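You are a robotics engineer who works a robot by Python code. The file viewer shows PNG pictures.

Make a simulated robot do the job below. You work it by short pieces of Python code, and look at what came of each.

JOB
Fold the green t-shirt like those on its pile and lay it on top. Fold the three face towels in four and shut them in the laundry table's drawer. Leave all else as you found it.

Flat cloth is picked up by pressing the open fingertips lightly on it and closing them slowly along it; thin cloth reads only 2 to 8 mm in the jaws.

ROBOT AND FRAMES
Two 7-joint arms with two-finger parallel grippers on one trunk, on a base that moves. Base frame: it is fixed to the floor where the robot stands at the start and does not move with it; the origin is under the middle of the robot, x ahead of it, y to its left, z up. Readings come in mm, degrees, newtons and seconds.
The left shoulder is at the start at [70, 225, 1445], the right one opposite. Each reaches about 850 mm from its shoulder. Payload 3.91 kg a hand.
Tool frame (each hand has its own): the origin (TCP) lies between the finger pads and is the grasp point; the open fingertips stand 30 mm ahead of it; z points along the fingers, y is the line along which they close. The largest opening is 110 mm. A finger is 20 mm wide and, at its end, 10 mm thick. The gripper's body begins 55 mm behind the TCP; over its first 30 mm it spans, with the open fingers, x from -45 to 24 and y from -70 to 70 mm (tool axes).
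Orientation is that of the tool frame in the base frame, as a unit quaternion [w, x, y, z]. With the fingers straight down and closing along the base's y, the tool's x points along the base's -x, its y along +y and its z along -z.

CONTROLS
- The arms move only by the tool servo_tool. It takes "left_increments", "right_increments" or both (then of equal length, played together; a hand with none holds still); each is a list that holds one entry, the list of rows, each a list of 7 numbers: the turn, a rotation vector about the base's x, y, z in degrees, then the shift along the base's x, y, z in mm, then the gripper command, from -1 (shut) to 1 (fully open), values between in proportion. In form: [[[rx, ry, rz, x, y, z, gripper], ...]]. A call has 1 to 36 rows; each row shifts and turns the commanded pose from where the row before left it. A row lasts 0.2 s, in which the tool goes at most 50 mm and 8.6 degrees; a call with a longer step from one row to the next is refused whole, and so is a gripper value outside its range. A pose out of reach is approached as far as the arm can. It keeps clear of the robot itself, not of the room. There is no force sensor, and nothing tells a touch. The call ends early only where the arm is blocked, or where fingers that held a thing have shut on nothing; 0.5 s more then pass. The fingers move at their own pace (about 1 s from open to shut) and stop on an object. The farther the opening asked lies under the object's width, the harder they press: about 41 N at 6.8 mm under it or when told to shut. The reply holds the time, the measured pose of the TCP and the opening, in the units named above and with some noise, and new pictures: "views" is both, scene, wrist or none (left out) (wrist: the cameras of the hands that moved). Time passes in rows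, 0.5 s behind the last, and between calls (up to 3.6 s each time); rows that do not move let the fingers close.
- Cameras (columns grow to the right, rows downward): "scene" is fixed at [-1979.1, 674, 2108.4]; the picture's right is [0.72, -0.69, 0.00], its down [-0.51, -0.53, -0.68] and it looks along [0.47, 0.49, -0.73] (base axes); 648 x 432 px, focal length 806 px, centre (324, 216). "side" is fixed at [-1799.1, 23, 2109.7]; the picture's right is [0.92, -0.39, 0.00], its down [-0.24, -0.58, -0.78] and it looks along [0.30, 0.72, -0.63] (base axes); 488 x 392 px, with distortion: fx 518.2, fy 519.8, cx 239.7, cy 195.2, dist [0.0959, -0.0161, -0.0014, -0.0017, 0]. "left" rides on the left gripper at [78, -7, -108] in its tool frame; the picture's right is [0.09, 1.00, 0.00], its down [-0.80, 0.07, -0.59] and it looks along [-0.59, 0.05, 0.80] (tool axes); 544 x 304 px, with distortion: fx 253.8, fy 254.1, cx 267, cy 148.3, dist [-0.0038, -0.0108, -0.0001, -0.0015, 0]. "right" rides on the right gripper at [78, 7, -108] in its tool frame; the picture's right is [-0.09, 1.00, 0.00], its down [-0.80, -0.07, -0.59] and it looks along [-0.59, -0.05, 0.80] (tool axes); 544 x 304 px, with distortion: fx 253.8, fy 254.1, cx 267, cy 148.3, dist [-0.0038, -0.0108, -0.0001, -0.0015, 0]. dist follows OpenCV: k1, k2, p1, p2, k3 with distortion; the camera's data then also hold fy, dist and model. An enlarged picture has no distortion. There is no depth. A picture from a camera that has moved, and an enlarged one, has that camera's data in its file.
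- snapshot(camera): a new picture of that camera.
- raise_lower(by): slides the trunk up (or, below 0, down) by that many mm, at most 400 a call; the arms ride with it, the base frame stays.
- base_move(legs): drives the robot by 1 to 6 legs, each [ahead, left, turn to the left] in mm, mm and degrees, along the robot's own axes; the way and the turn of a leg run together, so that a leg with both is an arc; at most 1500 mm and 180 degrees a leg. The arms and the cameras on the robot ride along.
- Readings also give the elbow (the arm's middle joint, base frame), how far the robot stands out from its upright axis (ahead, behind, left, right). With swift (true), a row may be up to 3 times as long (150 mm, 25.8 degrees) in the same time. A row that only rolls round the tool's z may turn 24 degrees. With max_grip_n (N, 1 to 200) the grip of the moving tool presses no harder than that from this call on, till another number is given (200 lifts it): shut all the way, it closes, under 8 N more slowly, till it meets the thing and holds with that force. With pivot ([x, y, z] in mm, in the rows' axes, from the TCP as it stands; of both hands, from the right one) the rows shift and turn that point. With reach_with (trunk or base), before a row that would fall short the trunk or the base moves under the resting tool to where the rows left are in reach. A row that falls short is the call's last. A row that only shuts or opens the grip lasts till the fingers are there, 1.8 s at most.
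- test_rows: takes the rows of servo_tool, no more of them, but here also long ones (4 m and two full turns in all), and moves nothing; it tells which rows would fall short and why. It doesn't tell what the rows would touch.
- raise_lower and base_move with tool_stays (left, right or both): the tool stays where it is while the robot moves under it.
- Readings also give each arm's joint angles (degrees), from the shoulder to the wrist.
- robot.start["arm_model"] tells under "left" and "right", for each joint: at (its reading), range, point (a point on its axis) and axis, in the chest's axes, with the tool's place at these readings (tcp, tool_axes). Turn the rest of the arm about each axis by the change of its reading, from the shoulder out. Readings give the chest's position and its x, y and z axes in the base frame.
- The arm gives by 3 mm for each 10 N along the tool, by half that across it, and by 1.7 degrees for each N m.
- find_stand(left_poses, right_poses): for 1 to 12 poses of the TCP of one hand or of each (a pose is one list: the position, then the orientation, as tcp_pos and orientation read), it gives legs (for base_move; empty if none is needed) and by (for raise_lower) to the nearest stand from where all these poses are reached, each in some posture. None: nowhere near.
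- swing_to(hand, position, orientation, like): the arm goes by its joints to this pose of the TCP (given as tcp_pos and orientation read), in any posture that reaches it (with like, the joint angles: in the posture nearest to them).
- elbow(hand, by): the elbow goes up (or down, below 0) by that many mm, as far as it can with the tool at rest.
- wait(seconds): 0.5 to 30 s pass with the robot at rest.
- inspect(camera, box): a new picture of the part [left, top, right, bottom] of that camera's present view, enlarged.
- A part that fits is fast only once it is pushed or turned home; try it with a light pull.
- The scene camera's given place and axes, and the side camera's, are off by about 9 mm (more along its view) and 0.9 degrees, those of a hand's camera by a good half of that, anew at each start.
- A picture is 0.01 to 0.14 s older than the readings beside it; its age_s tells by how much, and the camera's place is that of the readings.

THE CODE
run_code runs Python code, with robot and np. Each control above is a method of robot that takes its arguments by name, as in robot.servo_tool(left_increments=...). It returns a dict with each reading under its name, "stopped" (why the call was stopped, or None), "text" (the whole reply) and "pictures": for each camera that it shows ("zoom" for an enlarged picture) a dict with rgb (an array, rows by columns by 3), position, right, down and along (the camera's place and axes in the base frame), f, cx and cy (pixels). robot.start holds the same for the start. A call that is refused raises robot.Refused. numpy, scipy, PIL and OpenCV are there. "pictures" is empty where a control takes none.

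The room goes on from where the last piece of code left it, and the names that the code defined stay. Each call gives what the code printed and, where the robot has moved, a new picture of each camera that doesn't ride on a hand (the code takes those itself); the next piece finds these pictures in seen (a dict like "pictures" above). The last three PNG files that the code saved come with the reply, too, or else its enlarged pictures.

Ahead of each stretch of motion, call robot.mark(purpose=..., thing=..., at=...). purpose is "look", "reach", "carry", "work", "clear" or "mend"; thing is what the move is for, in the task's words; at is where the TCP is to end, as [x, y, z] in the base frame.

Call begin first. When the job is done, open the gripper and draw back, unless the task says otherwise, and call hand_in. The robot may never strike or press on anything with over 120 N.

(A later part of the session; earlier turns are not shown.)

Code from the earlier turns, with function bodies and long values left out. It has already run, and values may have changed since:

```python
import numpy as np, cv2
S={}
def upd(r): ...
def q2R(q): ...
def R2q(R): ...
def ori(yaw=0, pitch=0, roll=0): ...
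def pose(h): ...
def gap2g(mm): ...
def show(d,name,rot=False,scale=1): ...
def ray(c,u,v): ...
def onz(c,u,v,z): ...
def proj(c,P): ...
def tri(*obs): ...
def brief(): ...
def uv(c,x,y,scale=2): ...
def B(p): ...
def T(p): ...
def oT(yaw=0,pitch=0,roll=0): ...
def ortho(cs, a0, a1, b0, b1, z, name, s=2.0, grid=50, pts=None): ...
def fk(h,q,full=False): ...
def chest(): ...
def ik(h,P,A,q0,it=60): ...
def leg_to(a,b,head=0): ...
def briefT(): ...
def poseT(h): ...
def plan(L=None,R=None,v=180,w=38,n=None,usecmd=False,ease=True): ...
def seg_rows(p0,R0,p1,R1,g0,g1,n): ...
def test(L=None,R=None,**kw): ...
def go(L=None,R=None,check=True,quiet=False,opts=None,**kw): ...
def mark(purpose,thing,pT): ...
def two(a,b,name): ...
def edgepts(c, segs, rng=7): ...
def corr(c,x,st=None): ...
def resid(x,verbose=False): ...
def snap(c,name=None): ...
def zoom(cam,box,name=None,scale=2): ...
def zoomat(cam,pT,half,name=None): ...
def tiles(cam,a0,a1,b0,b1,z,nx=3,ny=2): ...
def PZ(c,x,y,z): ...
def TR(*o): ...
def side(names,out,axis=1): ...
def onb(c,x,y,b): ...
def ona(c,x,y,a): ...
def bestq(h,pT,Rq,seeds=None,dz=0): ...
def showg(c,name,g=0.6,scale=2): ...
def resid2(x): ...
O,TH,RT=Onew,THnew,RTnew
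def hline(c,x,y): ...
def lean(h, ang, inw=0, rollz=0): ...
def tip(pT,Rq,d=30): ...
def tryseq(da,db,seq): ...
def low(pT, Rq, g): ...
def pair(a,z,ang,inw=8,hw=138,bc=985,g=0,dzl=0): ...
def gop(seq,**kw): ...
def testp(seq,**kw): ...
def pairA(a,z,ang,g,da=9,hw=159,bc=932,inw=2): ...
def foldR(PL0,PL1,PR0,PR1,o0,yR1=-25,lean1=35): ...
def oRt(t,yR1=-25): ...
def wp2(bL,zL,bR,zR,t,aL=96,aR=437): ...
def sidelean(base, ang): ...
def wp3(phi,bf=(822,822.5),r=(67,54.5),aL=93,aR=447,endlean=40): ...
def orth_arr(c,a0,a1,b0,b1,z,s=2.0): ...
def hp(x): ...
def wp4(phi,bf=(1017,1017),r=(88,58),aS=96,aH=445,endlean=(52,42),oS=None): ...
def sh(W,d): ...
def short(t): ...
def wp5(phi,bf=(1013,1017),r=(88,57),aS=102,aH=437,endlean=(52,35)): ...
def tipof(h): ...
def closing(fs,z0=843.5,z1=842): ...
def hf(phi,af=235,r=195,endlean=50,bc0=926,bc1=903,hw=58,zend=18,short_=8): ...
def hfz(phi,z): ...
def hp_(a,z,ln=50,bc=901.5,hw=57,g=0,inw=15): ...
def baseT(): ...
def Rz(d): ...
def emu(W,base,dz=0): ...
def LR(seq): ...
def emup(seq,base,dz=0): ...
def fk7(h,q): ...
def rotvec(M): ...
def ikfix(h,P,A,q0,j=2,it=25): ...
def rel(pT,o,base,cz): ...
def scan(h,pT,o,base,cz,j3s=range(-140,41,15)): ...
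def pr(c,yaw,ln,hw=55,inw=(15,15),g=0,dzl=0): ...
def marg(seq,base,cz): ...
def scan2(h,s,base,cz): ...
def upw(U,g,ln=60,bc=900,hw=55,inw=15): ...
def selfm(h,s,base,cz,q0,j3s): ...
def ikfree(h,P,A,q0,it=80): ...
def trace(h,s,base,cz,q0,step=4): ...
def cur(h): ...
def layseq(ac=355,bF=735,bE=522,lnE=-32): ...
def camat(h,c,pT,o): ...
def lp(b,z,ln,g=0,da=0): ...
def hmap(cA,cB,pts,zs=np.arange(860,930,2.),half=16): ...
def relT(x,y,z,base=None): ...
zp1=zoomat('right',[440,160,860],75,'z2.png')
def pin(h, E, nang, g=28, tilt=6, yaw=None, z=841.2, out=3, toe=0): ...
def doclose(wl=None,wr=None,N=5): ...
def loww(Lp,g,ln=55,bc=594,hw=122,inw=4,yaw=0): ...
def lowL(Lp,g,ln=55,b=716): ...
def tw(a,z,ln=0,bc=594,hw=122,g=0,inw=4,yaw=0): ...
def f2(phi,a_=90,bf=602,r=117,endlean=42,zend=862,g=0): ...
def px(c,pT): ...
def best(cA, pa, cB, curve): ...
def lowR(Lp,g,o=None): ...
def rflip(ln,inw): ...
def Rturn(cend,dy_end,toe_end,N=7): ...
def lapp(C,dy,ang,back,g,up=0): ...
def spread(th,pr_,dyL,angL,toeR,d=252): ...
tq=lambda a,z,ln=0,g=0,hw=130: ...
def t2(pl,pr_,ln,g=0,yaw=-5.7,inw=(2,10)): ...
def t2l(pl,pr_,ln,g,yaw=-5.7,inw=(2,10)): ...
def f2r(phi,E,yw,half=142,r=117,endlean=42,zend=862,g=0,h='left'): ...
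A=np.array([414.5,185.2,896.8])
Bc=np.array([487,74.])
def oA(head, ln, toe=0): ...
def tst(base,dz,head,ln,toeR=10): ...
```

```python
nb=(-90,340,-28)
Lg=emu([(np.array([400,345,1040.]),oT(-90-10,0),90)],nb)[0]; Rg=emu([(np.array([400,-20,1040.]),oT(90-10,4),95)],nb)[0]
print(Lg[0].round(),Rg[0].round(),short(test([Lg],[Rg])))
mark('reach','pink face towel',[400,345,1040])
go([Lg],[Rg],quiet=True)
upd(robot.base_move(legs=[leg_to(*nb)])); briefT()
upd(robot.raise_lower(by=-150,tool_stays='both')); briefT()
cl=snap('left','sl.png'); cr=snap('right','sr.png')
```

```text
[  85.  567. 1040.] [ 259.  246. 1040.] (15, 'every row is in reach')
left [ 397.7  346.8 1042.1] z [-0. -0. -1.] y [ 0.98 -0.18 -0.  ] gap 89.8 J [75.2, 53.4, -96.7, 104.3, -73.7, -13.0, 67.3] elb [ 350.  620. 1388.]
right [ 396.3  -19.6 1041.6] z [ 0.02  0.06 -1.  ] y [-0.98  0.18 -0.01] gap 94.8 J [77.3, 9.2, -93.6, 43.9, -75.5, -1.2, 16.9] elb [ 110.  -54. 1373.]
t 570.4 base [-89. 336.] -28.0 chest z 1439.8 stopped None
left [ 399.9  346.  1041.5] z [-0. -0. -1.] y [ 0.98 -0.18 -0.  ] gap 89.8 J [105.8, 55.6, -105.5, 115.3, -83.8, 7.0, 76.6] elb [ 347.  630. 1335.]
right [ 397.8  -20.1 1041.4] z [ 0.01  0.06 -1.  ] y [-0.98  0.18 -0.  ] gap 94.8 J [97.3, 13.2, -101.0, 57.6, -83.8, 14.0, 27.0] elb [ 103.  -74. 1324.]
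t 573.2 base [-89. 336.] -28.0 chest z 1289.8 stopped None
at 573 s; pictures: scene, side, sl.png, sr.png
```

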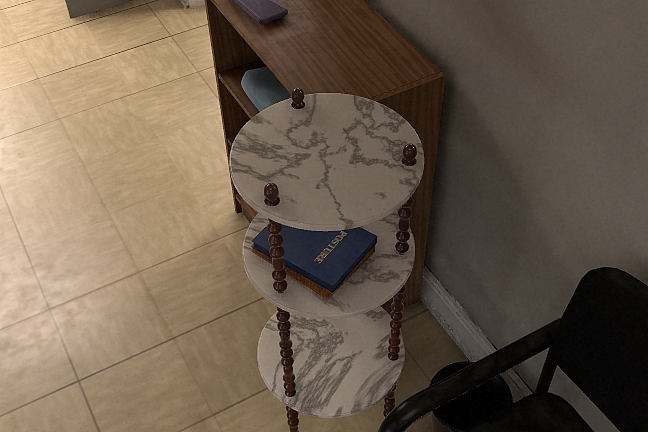

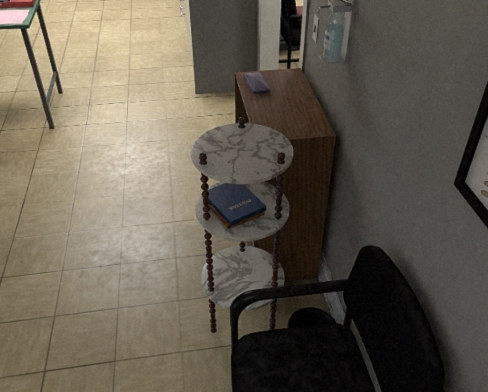

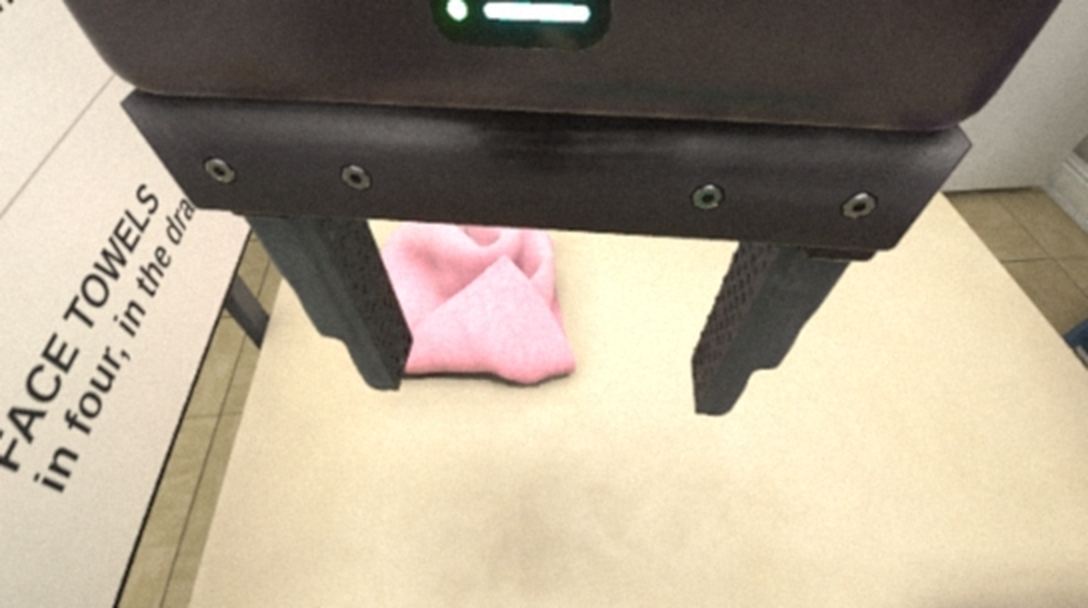

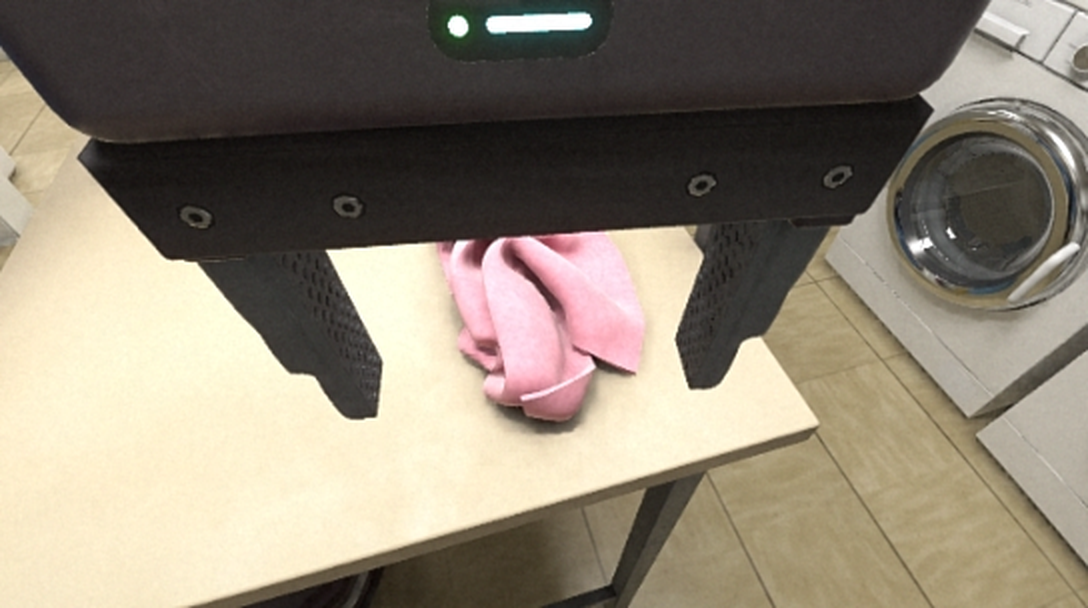

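```python
zl=zoomat('left',[425,200,885],75,'zl.png'); zr=zoomat('right',[450,105,860],95,'zr.png')
print(px(zl,A),px(zr,A),px(zr,[487,74,848]))
```

```text
(np.float64(586.0), np.float64(230.0)) (np.float64(370.0), np.float64(72.0)) (np.float64(689.0), np.float64(382.0))
at 573 s; pictures: zl.png, zr.png
```

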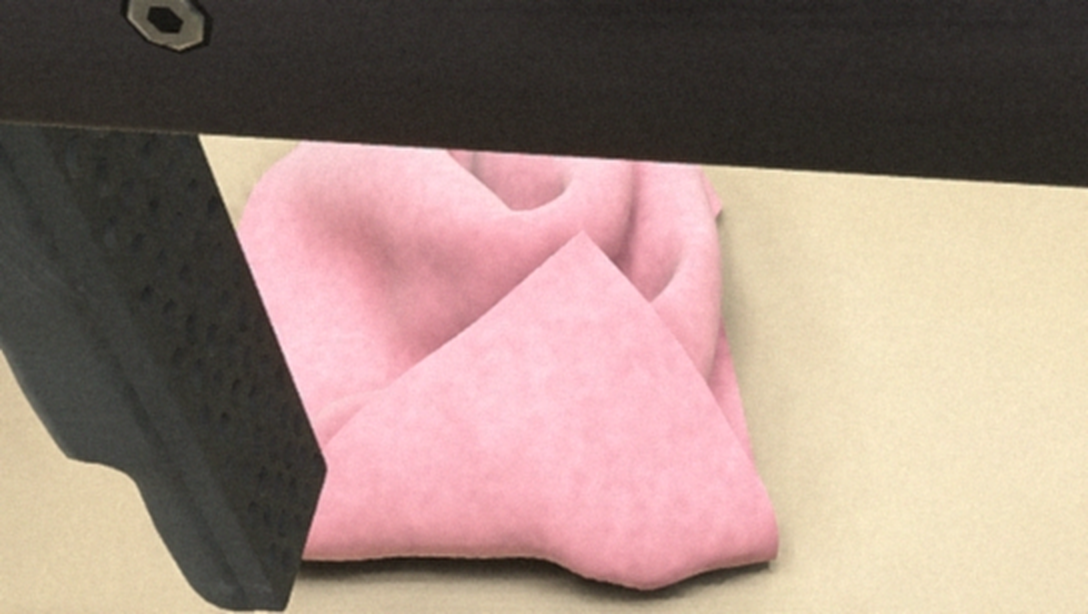

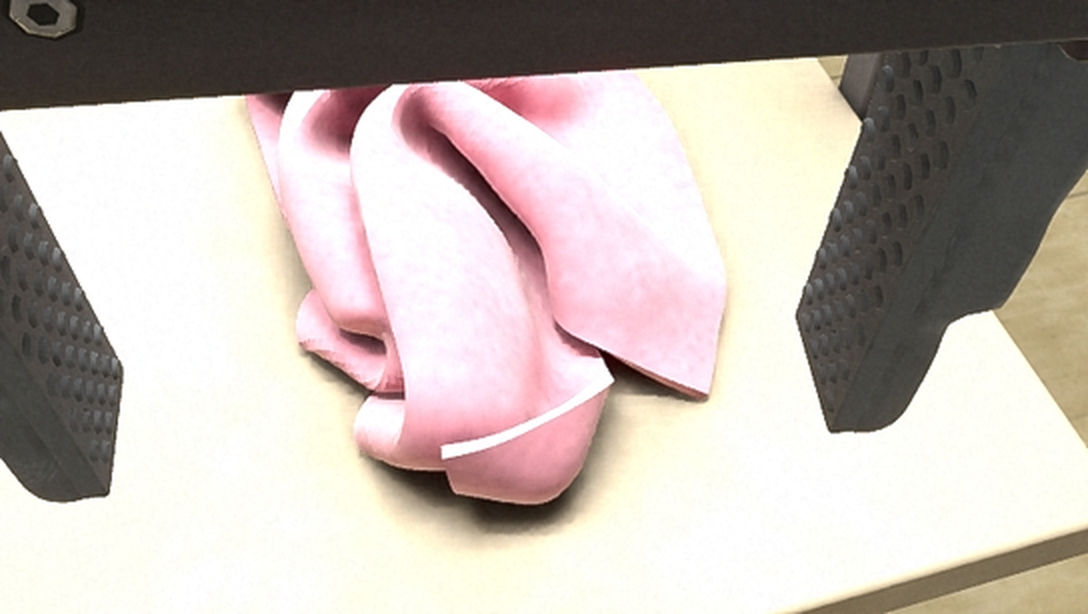

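```python
zr0=zr
zr=zoomat('right',[480,75,852],42,'zr.png'); zr2=zoomat('right',[430,50,870],45,'zr2.png')
print(TR((zr0,708,392),(zp1,942,447)))
```

```text
(array([493.5,  72.5, 841. ]), [0.3, 0.3])
at 573 s; pictures: zr.png, zr2.png
```

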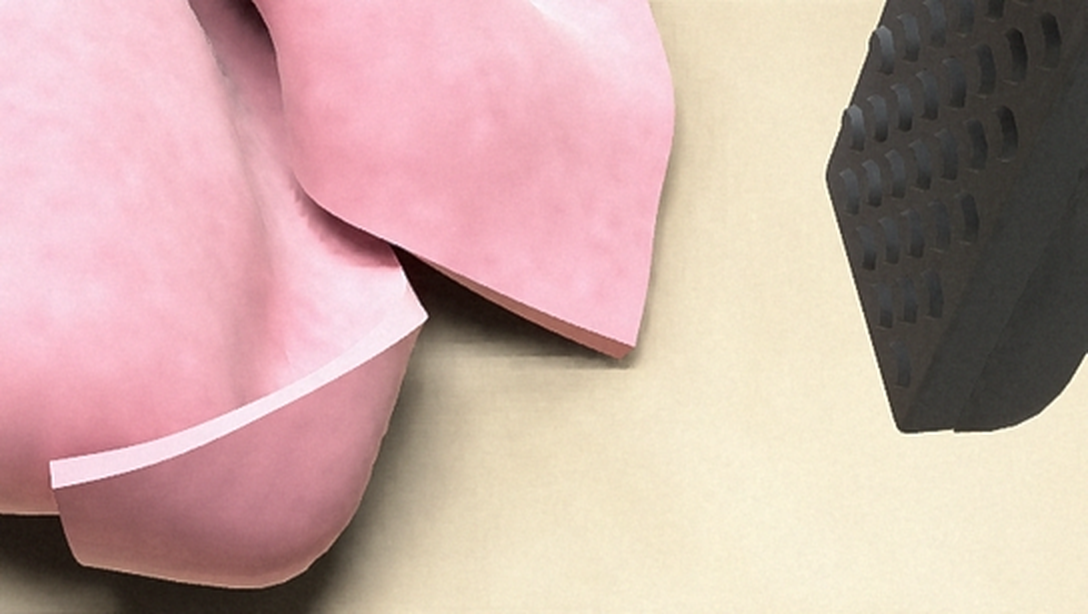

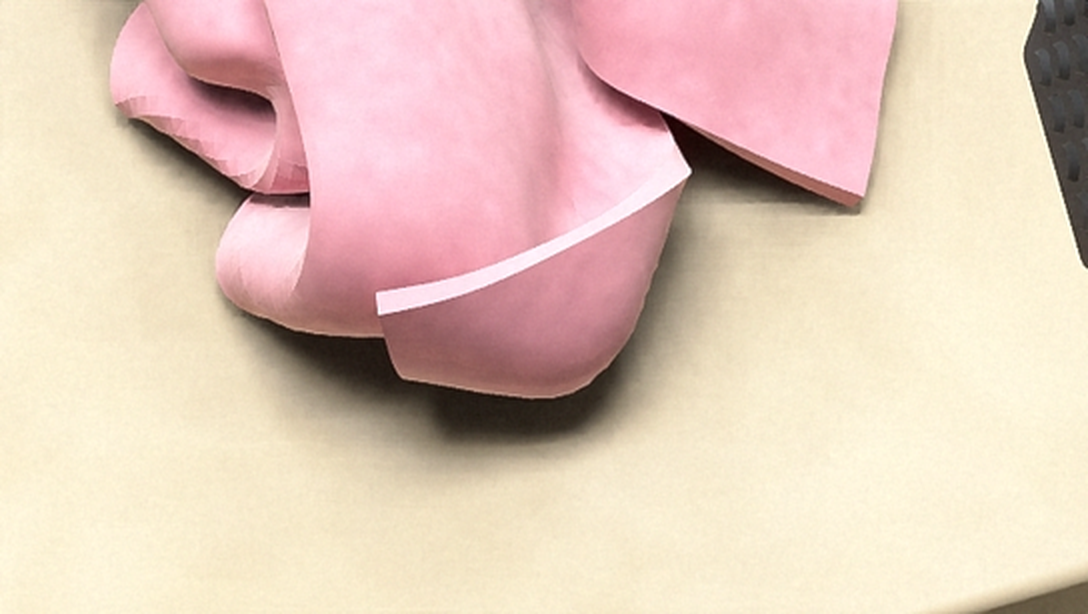

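```python
def lowA(Lp,g,o): return (low(Lp,o,g),o,g)
Rv=(np.array([440,-15,1015.]),oT(80,12),90)
for head,ln,toe in [(60,35,0),(60,42,0),(50,45,0),(65,38,0),(60,42,-10),(55,42,10)]:
    o=oA(head,ln,toe); hd=Rz(head).apply([1,0,0])
    Lp=np.array([419,194,880.])
    L=[(np.array([395,260,1000.]),oA(head*0.55,ln*0.5),50),lowA(Lp-hd*38+[0,0,40],30,o),lowA(Lp-hd*24+[0,0,12],28,o),lowA(Lp,26,o)]
    print(head,ln,toe,short(test(L,[Rv]*4)))
```

```text
60 35 0 (14, 'every row is in reach')
60 42 0 (14, [('left', '12', 'joint 5 at its end (1 ', '20.0')])
50 45 0 (13, [('left', '11', 'the arm would meet the', '18.0')])
65 38 0 (14, [('left', '12', 'the arm would meet the', '15.0')])
60 42 -10 (15, [('left', '12, 13', 'the arm would meet the', '11.0')])
55 42 10 (12, [('left', '10', 'the arm would meet the', '4.0')])
at 573 s; pictures: scene, side
```

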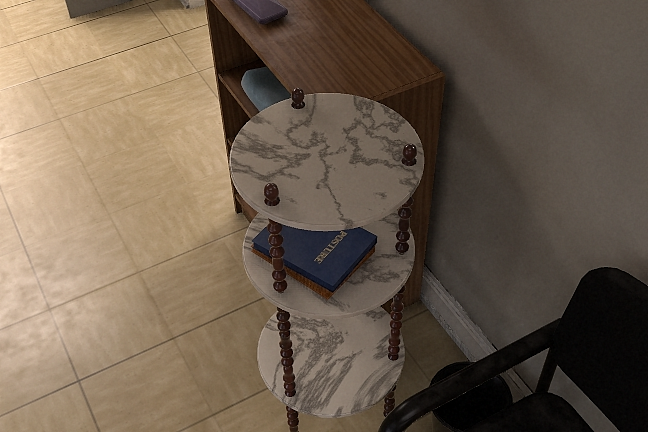

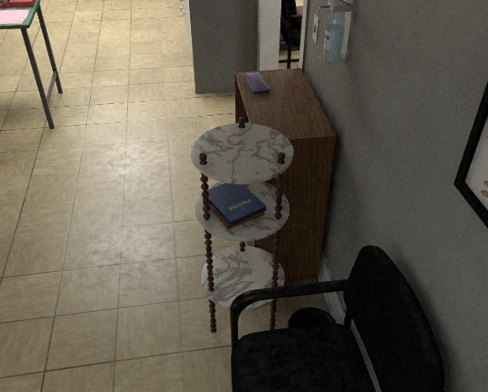

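```python
et=np.array([0.79,0.5,-0.35])
for head,ln,toe in [(60,35,-10),(60,33,-20),(50,35,-20),(70,32,0),(75,30,0),(70,30,-10),(45,38,-25)]:
    o=oA(head,ln,toe); hd=Rz(head).apply([1,0,0]); Rt=RT.inv()*o
    Lp=np.array([419,194,880.])
    L=[(np.array([395,260,1000.]),oA(head*0.55,ln*0.5,toe/2),50),lowA(Lp-hd*26+[0,0,40],30,o),lowA(Lp-hd*20+[0,0,10],28,o),lowA(Lp,26,o)]
    e=Rt.inv().apply(et); print(head,ln,toe,'edge ang',np.degrees(np.arctan2(-e[0],e[2])).round(),short(test(L,[Rv]*4)))
```

```text
60 35 -10 edge ang 40.0 (14, [('left', '12', 'joint 3, 5 at its end ', '12.0')])
60 33 -20 edge ang 50.0 (14, [('left', '11, 12', 'joint 3, 5 at its end ', '10.0')])
50 35 -20 edge ang 40.0 (13, [('left', '10, 11', 'joint 3, 5 at its end ', '4.0')])
70 32 0 edge ang 40.0 (14, 'every row is in reach')
75 30 0 edge ang 44.0 (15, 'every row is in reach')
70 30 -10 edge ang 50.0 (14, [('left', '12', 'joint 3, 5 at its end ', '10.0')])
45 38 -25 edge ang 39.0 (13, [('left', '10, 11', 'joint 3, 5 at its end ', '16.0')])
at 573 s; pictures: scene, side
```

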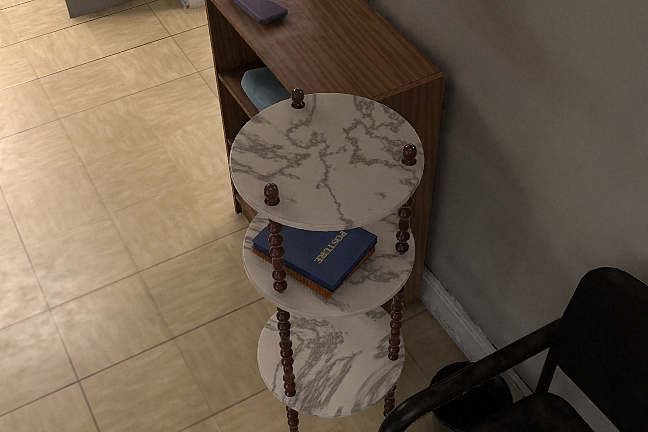

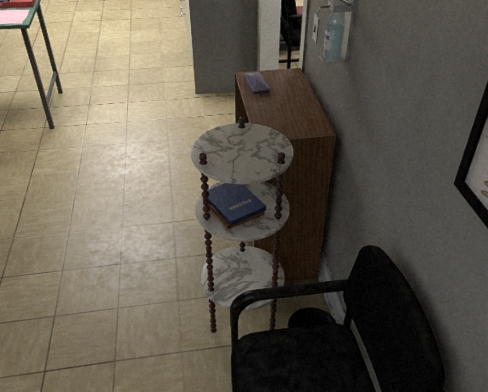

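```python
head,ln=72,32; oAA=oA(head,ln); hd=Rz(head).apply([1,0,0]); Lp=np.array([418,194,880.])
L=[(np.array([395,260,1000.]),oA(head*0.55,ln*0.5),50),lowA(Lp-hd*26+[0,0,40],30,oAA),lowA(Lp-hd*21+[0,0,17],28,oAA)]
mark('reach','pink face towel',low(Lp,oAA,26))
go(L,[Rv]*3)
zl=zoomat('left',[415,190,888],55,'zl.png'); zr=zoomat('right',[415,185,890],60,'zr.png')
print(px(zl,A),px(zr,A))
```

```text
left [409.7 170.2 930.4] z [ 0.16  0.51 -0.85] y [0.26 0.81 0.53] gap 27.0 J [94.9, -18.6, -143.0, 52.1, -82.2, 29.8, 162.7] elb [ 275.  279. 1300.]
right [ 440.   -14.9 1014.5] z [ 0.04  0.2  -0.98] y [-0.99  0.17 -0.  ] gap 91.8 J [96.7, 2.2, -116.9, 39.2, -72.5, 35.7, 22.7] elb [ 133.  -27. 1318.]
t 577.3 base [-89. 336.] -28.0 chest z 1291.6 stopped None
(np.float64(544.0), np.float64(275.0)) (np.float64(538.0), np.float64(279.0))
at 577 s; pictures: scene, side, zl.png, zr.png
```

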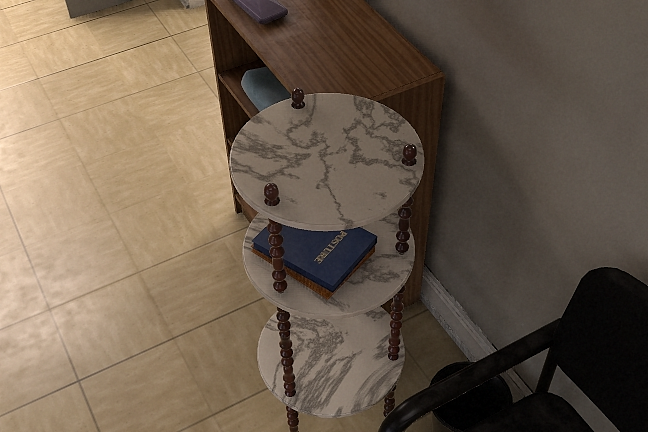

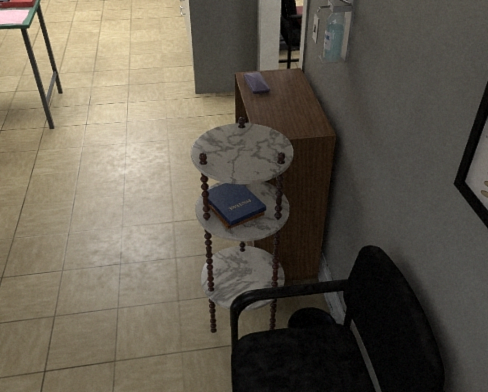

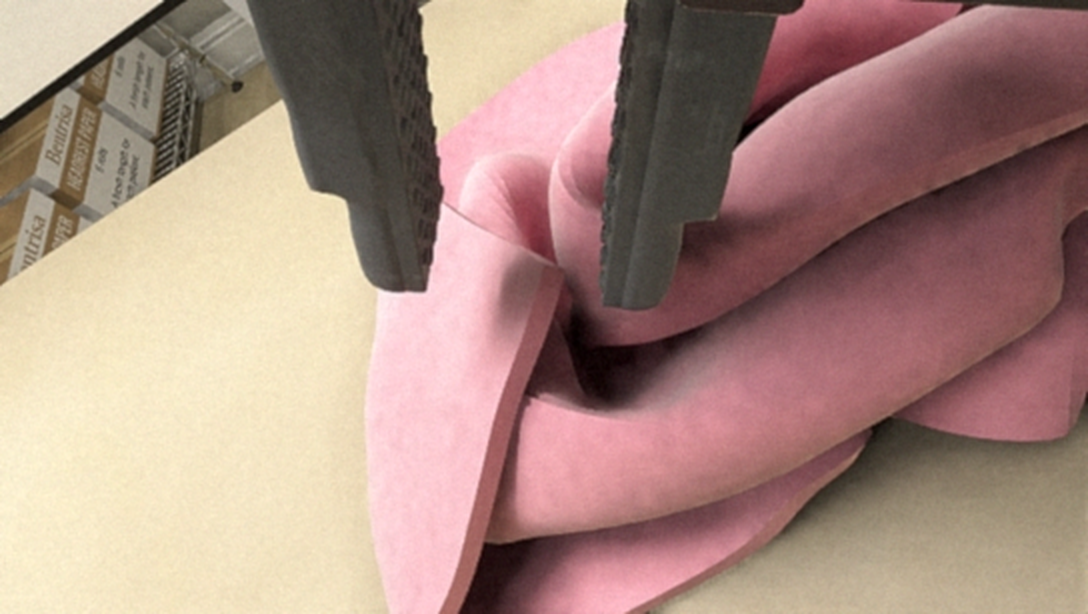

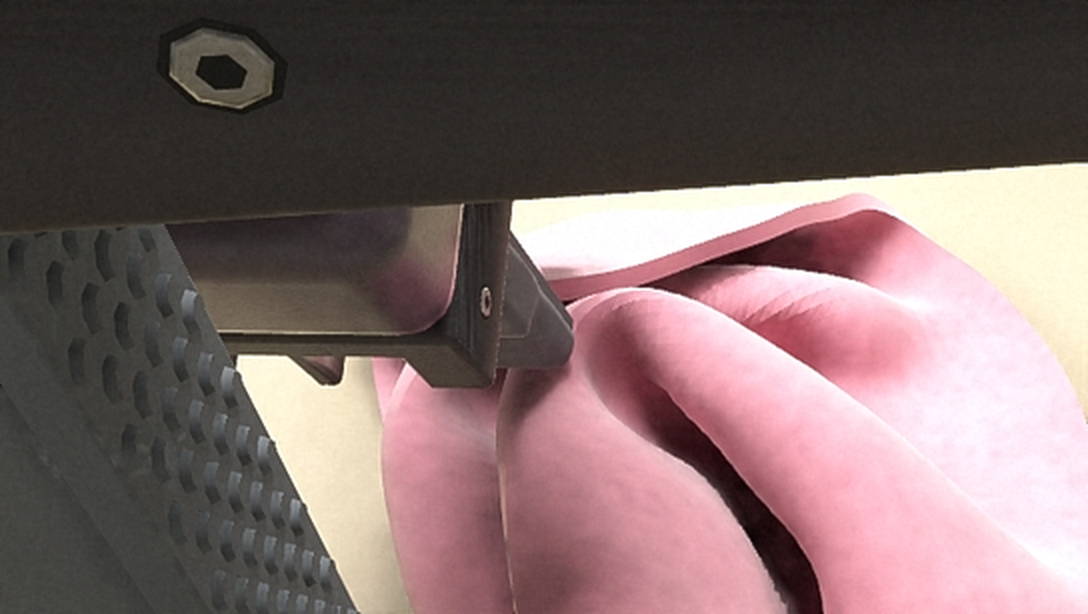

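```python
Lp=np.array([417.5,193.5,879.])
go([lowA((415,186,889.5),28,oAA),lowA(Lp,27,oAA)],None,v=40,usecmd=True)
zl=zoomat('left',[415,190,888],45,'zl.png')
```

```text
left [416.  189.7 911.7] z [ 0.16  0.51 -0.85] y [0.26 0.81 0.53] gap 27.0 J [93.8, -15.1, -142.5, 55.4, -80.0, 26.3, 164.5] elb [ 288.  291. 1295.]
right [ 440.4  -15.  1014.8] z [ 0.04  0.21 -0.98] y [-0.98  0.17 -0.  ] gap 91.8 J [96.7, 2.1, -116.9, 39.1, -72.5, 35.8, 22.6] elb [ 133.  -27. 1318.]
t 578.5 base [-89. 336.] -28.0 chest z 1291.6 stopped None
at 579 s; pictures: scene, side, zl.png
```

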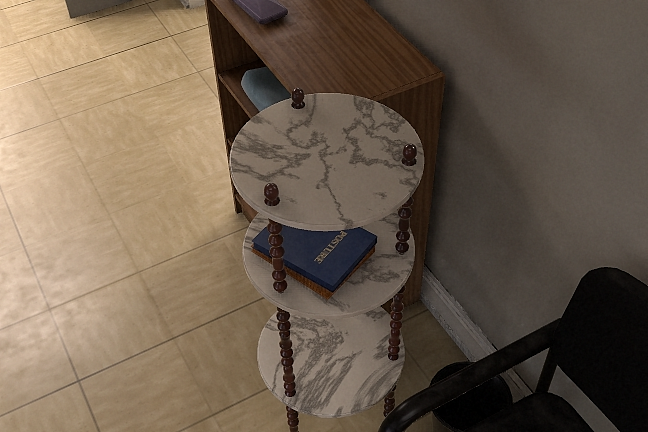

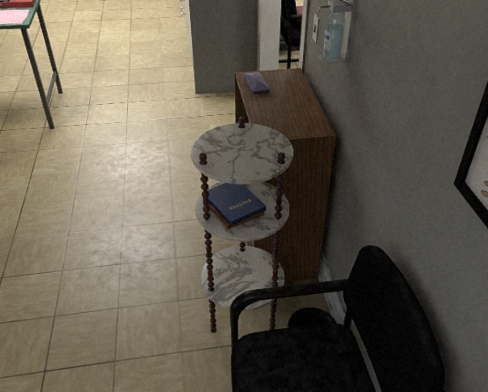

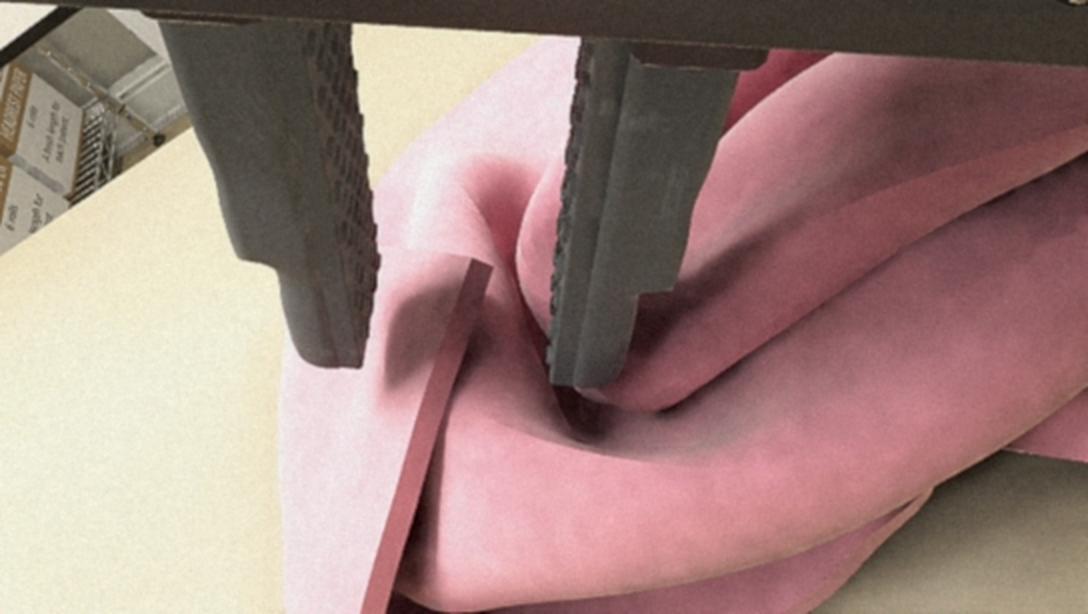

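```python
An=PZ(zl,472,258,896.8); print(An)
p,o=poseT('left'); Rt=RT.inv()*o
for q in [An,PZ(zl,472,258,894),PZ(zl,440,350,886),PZ(zl,385,245,891)]: print(q,Rt.inv().apply(q-p).round(1))
zr=zoomat('right',[425,195,888],45,'zr.png')
```

```text
[422.2 195.6 896.8]
[422.2 195.6 896.8] [-4.  -1.6 16.6]
[424.9 196.8 894. ] [-6.2 -1.4 20.1]
[418.9 209.3 886. ] [ 3.3  2.8 32.2]
[440.7 213.1 891. ] [-16.3  14.2  33.5]
at 579 s; pictures: zr.png
```

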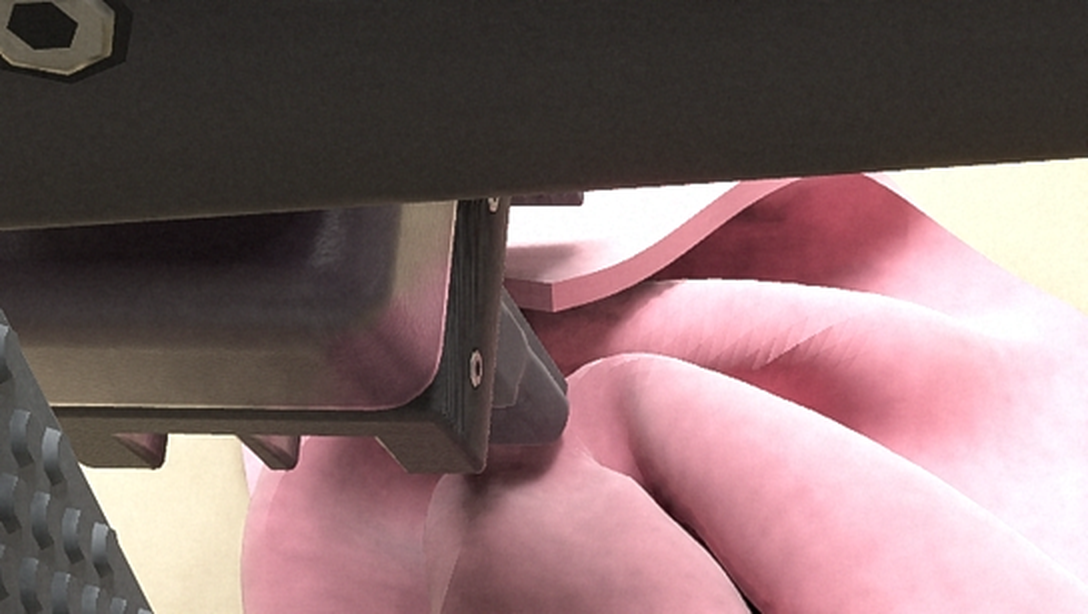

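```python
An,e=TR((zl,472,258),(zr,552,282)); print(An,e,Rt.inv().apply(An-p).round(1))
```

```text
[426.7 197.6 891.6] [0.5, 0.5] [-7.7 -1.6 22.8]
at 579 s; pictures: none, as the robot has not moved
```

```python
zr=zoomat('right',[450,130,865],110,'zr.png'); print(px(zr,[493.5,72.5,843]),px(zr,[489.8,239.5,867.8]),px(zr,An))
cl=snap('left','sl.png')
```

```text
(np.float64(712.0), np.float64(443.0)) (np.float64(587.0), np.float64(120.0)) (np.float64(450.0), np.float64(153.0))
at 579 s; pictures: zr.png, sl.png
```

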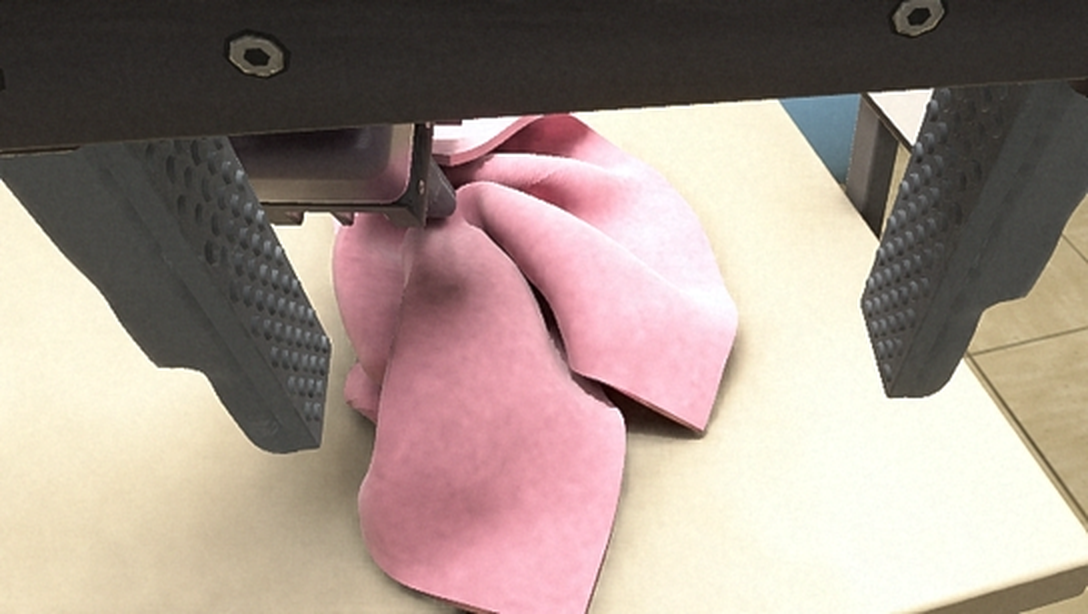

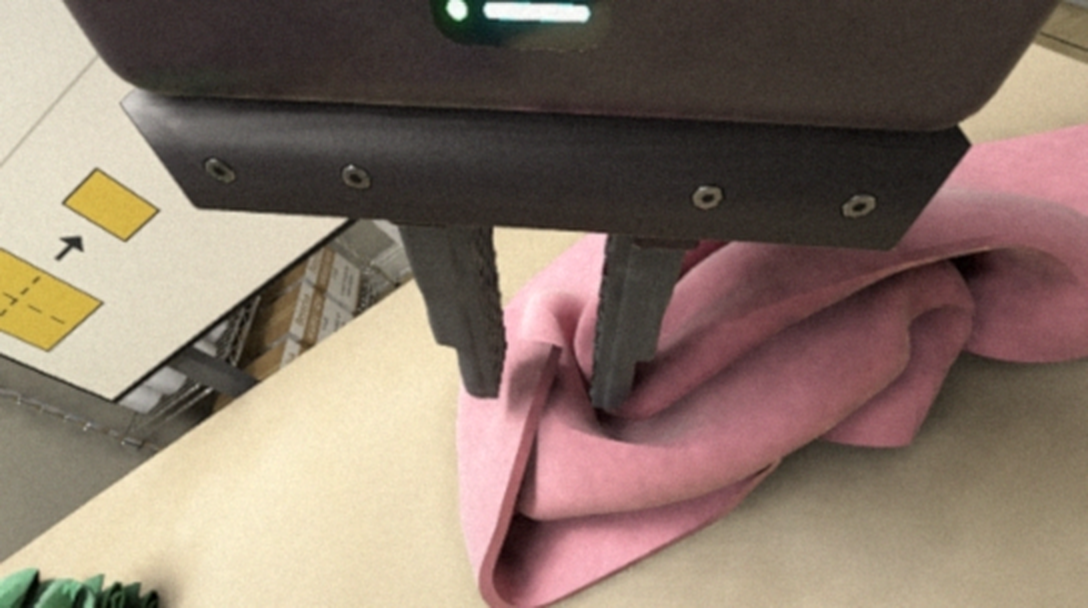

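```python
lat=Rz(head-90).apply([1,0,0])
Lp2=Lp+hd*8+lat*6+[0,0,-5]
go([lowA(Lp2,27,oAA)],None,v=30,usecmd=True)
zl=zoomat('left',[423,198,886],45,'zl.png'); zr=zoomat('right',[425,198,886],45,'zr.png')
```

```text
left [423.7 195.2 906.8] z [ 0.16  0.51 -0.85] y [0.26 0.81 0.53] gap 27.0 J [93.1, -14.4, -143.2, 54.7, -79.4, 25.9, 163.7] elb [ 291.  294. 1291.]
right [ 440.4  -14.8 1014.8] z [ 0.04  0.21 -0.98] y [-0.98  0.17 -0.  ] gap 91.8 J [96.7, 2.1, -116.9, 39.1, -72.5, 35.8, 22.7] elb [ 133.  -27. 1318.]
t 579.5 base [-89. 336.] -28.0 chest z 1291.6 stopped None
at 579 s; pictures: scene, side, zl.png, zr.png
```

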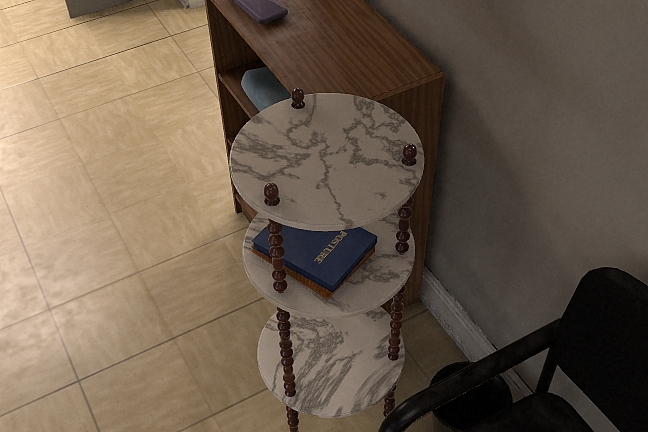

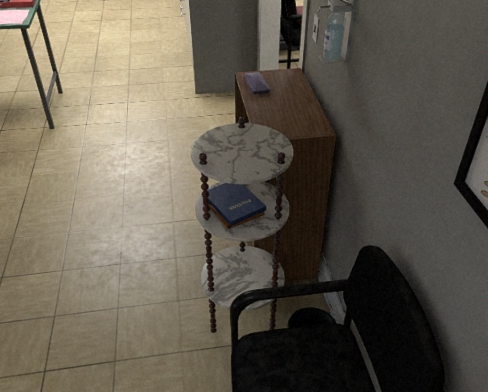

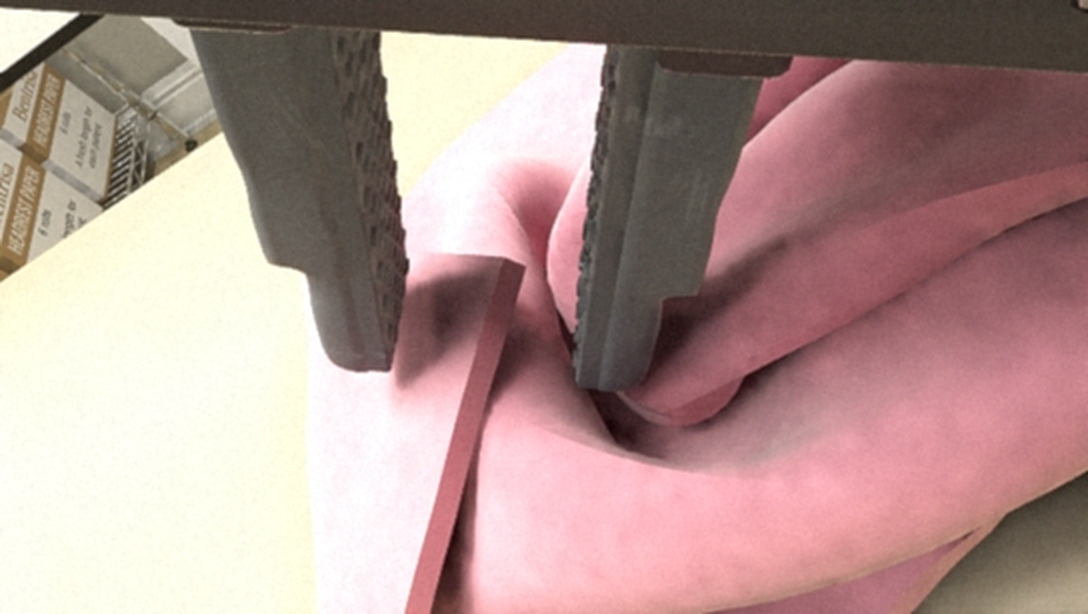

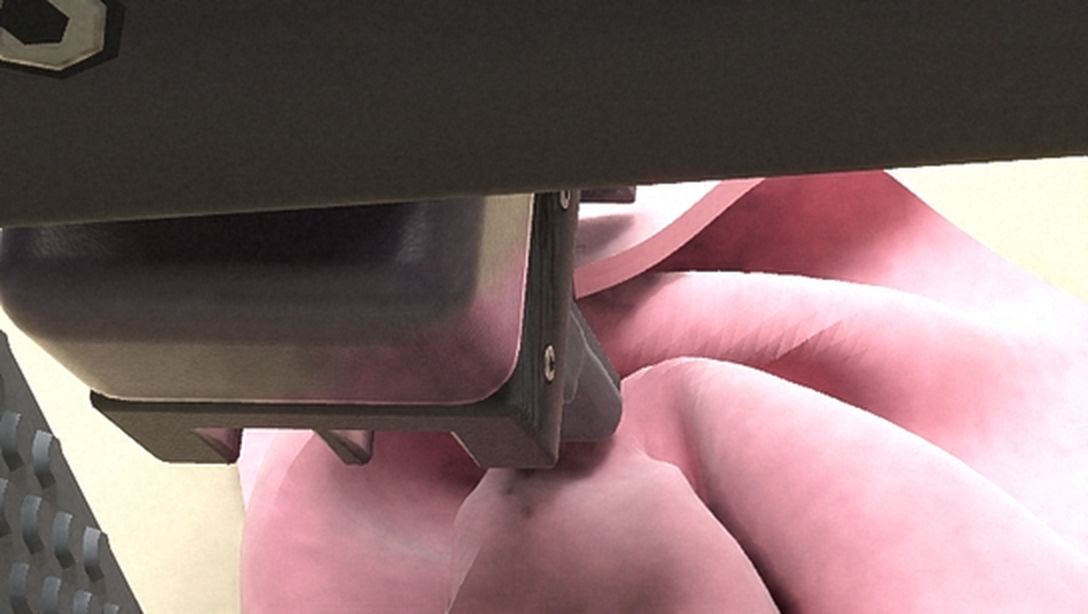

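```python
p,o=poseT('left'); Rt=RT.inv()*o
An=best(zl,(503,258),zr,[(620,255),(575,270),(500,285)]); print(An,Rt.inv().apply(An[2]-p).round(1))
zt=Rt.apply([0,0,1]); nn=Rt.apply([0,1,0])
c=lowA(Lp2,27,oAA)[0]
Ls=[(c-nn*(4*k/5)+zt*(3*min(1,k/3)),oAA,27*(1-k/5)) for k in range(1,6)]; Ls.append(Ls[-1])
go(Ls,None,n=[1]*6,usecmd=True,ease=False)
zl=zoomat('left',[423,198,886],45,'zl.png')
```

```text
(np.float64(0.037044718745232526), array([586., 266.]), array([431.7, 201. , 890.5])) [-5.8 -2.  18. ]
left [423.8 193.3 902.6] z [ 0.16  0.51 -0.85] y [0.26 0.81 0.53] gap 3.8 J [91.5, -14.0, -141.4, 52.5, -80.9, 24.1, 161.8] elb [ 292.  295. 1283.]
right [ 440.3  -14.9 1014.9] z [ 0.04  0.21 -0.98] y [-0.98  0.17 -0.  ] gap 91.8 J [96.8, 2.2, -116.9, 39.1, -72.6, 35.9, 22.6] elb [ 133.  -27. 1318.]
t 581.6 base [-89. 336.] -28.0 chest z 1290.6 stopped None
at 582 s; pictures: scene, side, zl.png
```

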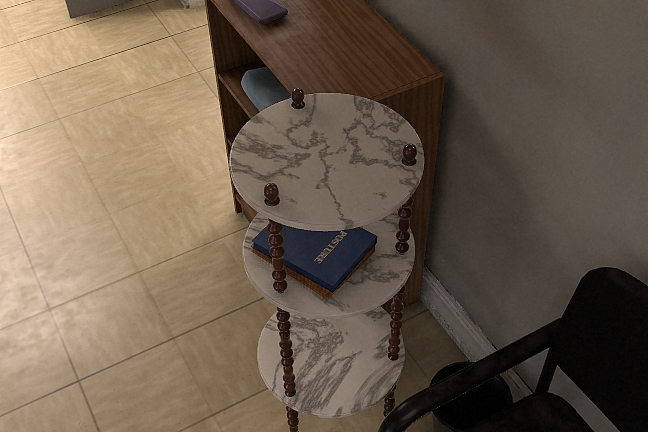

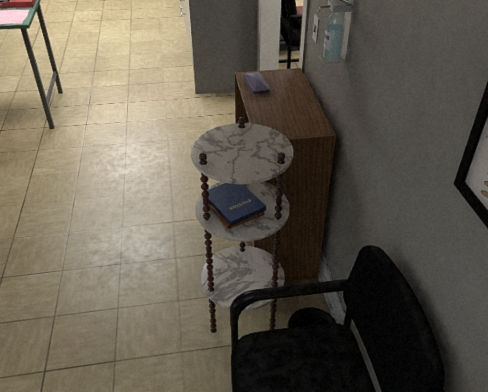

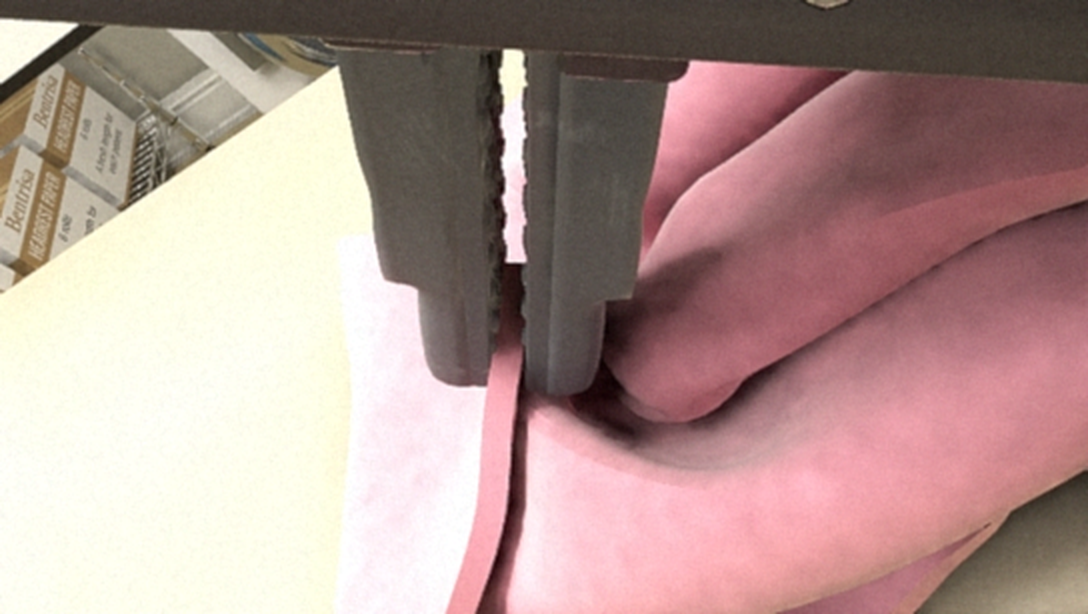

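```python
def tA(p,head,ln,toe): o=oA(head,ln,toe); return (tip(p,o),o,0)
wr=pin('right',(499.6,87),-26,g=24,tilt=5,toe=10)
L=[tA((430,215,905),66,24,0),tA((432,250,935),45,12,8),tA((432,295,940),18,0,20)]
pr0=wr(0,75,gg=50)
R=[(None,None,90),((pr0[0]+Rv[0])/2+[0,-15,0],oT(72,11),70),(pr0[0]+[0,-20,0],pr0[1],50)]
print(short(test(L+[L[-1]]*2,R+[wr(0,16),wr()])))
mark('work','pink face towel',L[-1][0])
go(L,R,v=110,usecmd=True)
cl=snap('left','sl.png'); zr=zoomat('right',[485,95,850],75,'zr.png')
```

```text
(14, [('right', '10, 11, 12, 13', 'joint 3 at its end (1 ', '8.0')])
NOT RUN 11 right hand would fall short: row 10, 11 (row 10: joint 3 at its end (1 is at the shoulder); short by 8.0 mm and 1.0 degrees; the last pose is in reach with the trunk moved by -50.0 mm; with reach_with the robot looks for a place from which the rows are in reach)
Traceback (most recent call last):
  File "code289", line 8, in <module>
    go(L,R,v=110,usecmd=True)
    ~~^^^^^^^^^^^^^^^^^^^^^^^
RuntimeError: out of reach
at 582 s; pictures: scene, side
```

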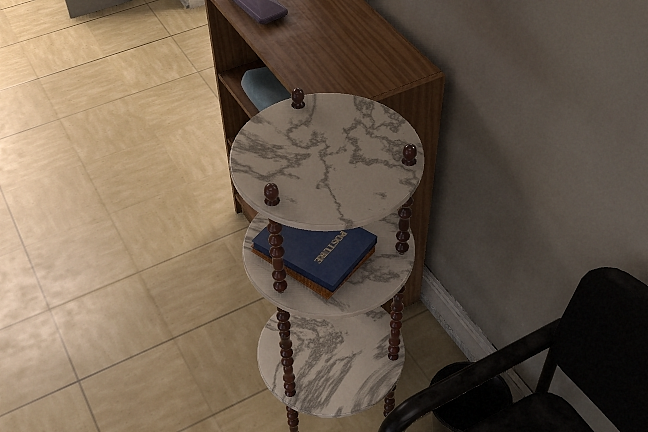

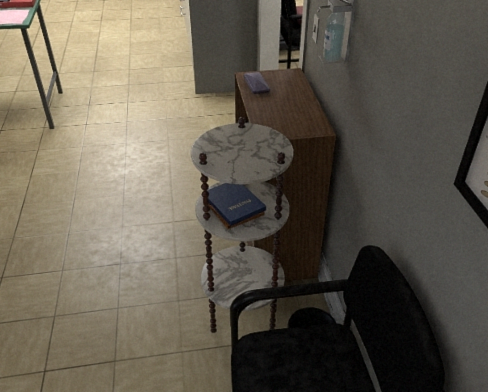

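```python
for tilt,toe in [(5,16),(3,16),(2,20),(4,22)]:
    wr=pin('right',(499.6,87),-26,g=24,tilt=tilt,toe=toe); pr0=wr(0,60,gg=50)
    R=[(None,None,90),((pr0[0]+Rv[0])/2+[0,-15,0],oT(72,13),70),(pr0[0]+[-10,-20,0],pr0[1],50)]
    print(tilt,toe,short(test(L+[L[-1]]*2,R+[wr(0,16),wr()])))
```

```text
5 16 (14, [('right', '13, 14', 'joint 3 at its end (1 ', '25.0')])
3 16 (14, [('right', '13, 14', 'joint 3 at its end (1 ', '5.0')])
2 20 (14, 'every row is in reach')
4 22 (14, 'every row is in reach')
at 582 s; pictures: scene, side
```

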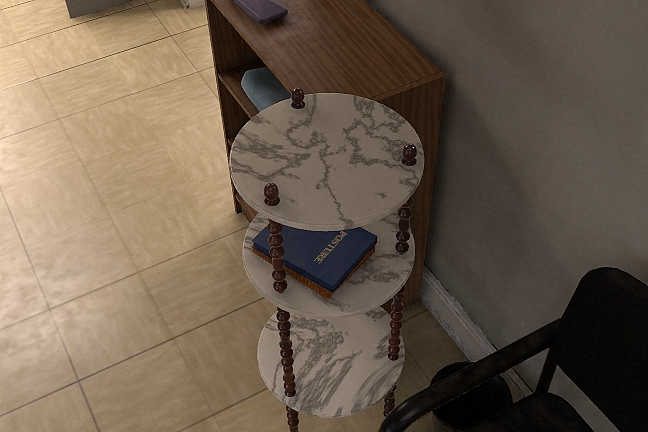

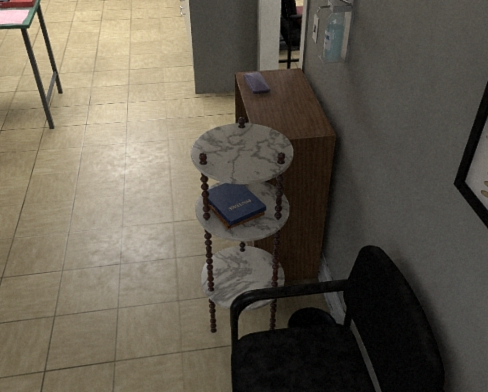

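```python
L=[tA((428,215,905),66,24,0),tA((420,250,935),45,12,8),tA((405,292,940),22,0,20)]
R=[(None,None,90),(np.array([455,5,985.]),oT(72,12),70),(np.array([470,35,945.]),oT(66,12),55)]
print(short(test(L,R)))
mark('work','pink face towel',L[-1][0])
go(L,R,v=110,usecmd=True)
cl=snap('left','sl.png'); zr=zoomat('right',[485,95,850],75,'zr.png')
```

```text
(10, 'every row is in reach')
left [400.4 301.7 968. ] z [ 0.12 -0.31 -0.94] y [ 0.93  0.38 -0.  ] gap 2.5 J [103.3, 60.5, -121.2, 120.0, -50.5, -9.6, 104.8] elb [ 338.  653. 1320.]
right [470.3  35.  944.7] z [ 0.08  0.19 -0.98] y [-0.92  0.4  -0.  ] gap 54.8 J [86.2, -9.7, -118.4, 23.6, -66.5, 33.1, 37.1] elb [ 155.   31. 1264.]
t 584.9 base [-89. 336.] -28.0 chest z 1292.5 stopped None
at 585 s; pictures: scene, side, sl.png, zr.png
```

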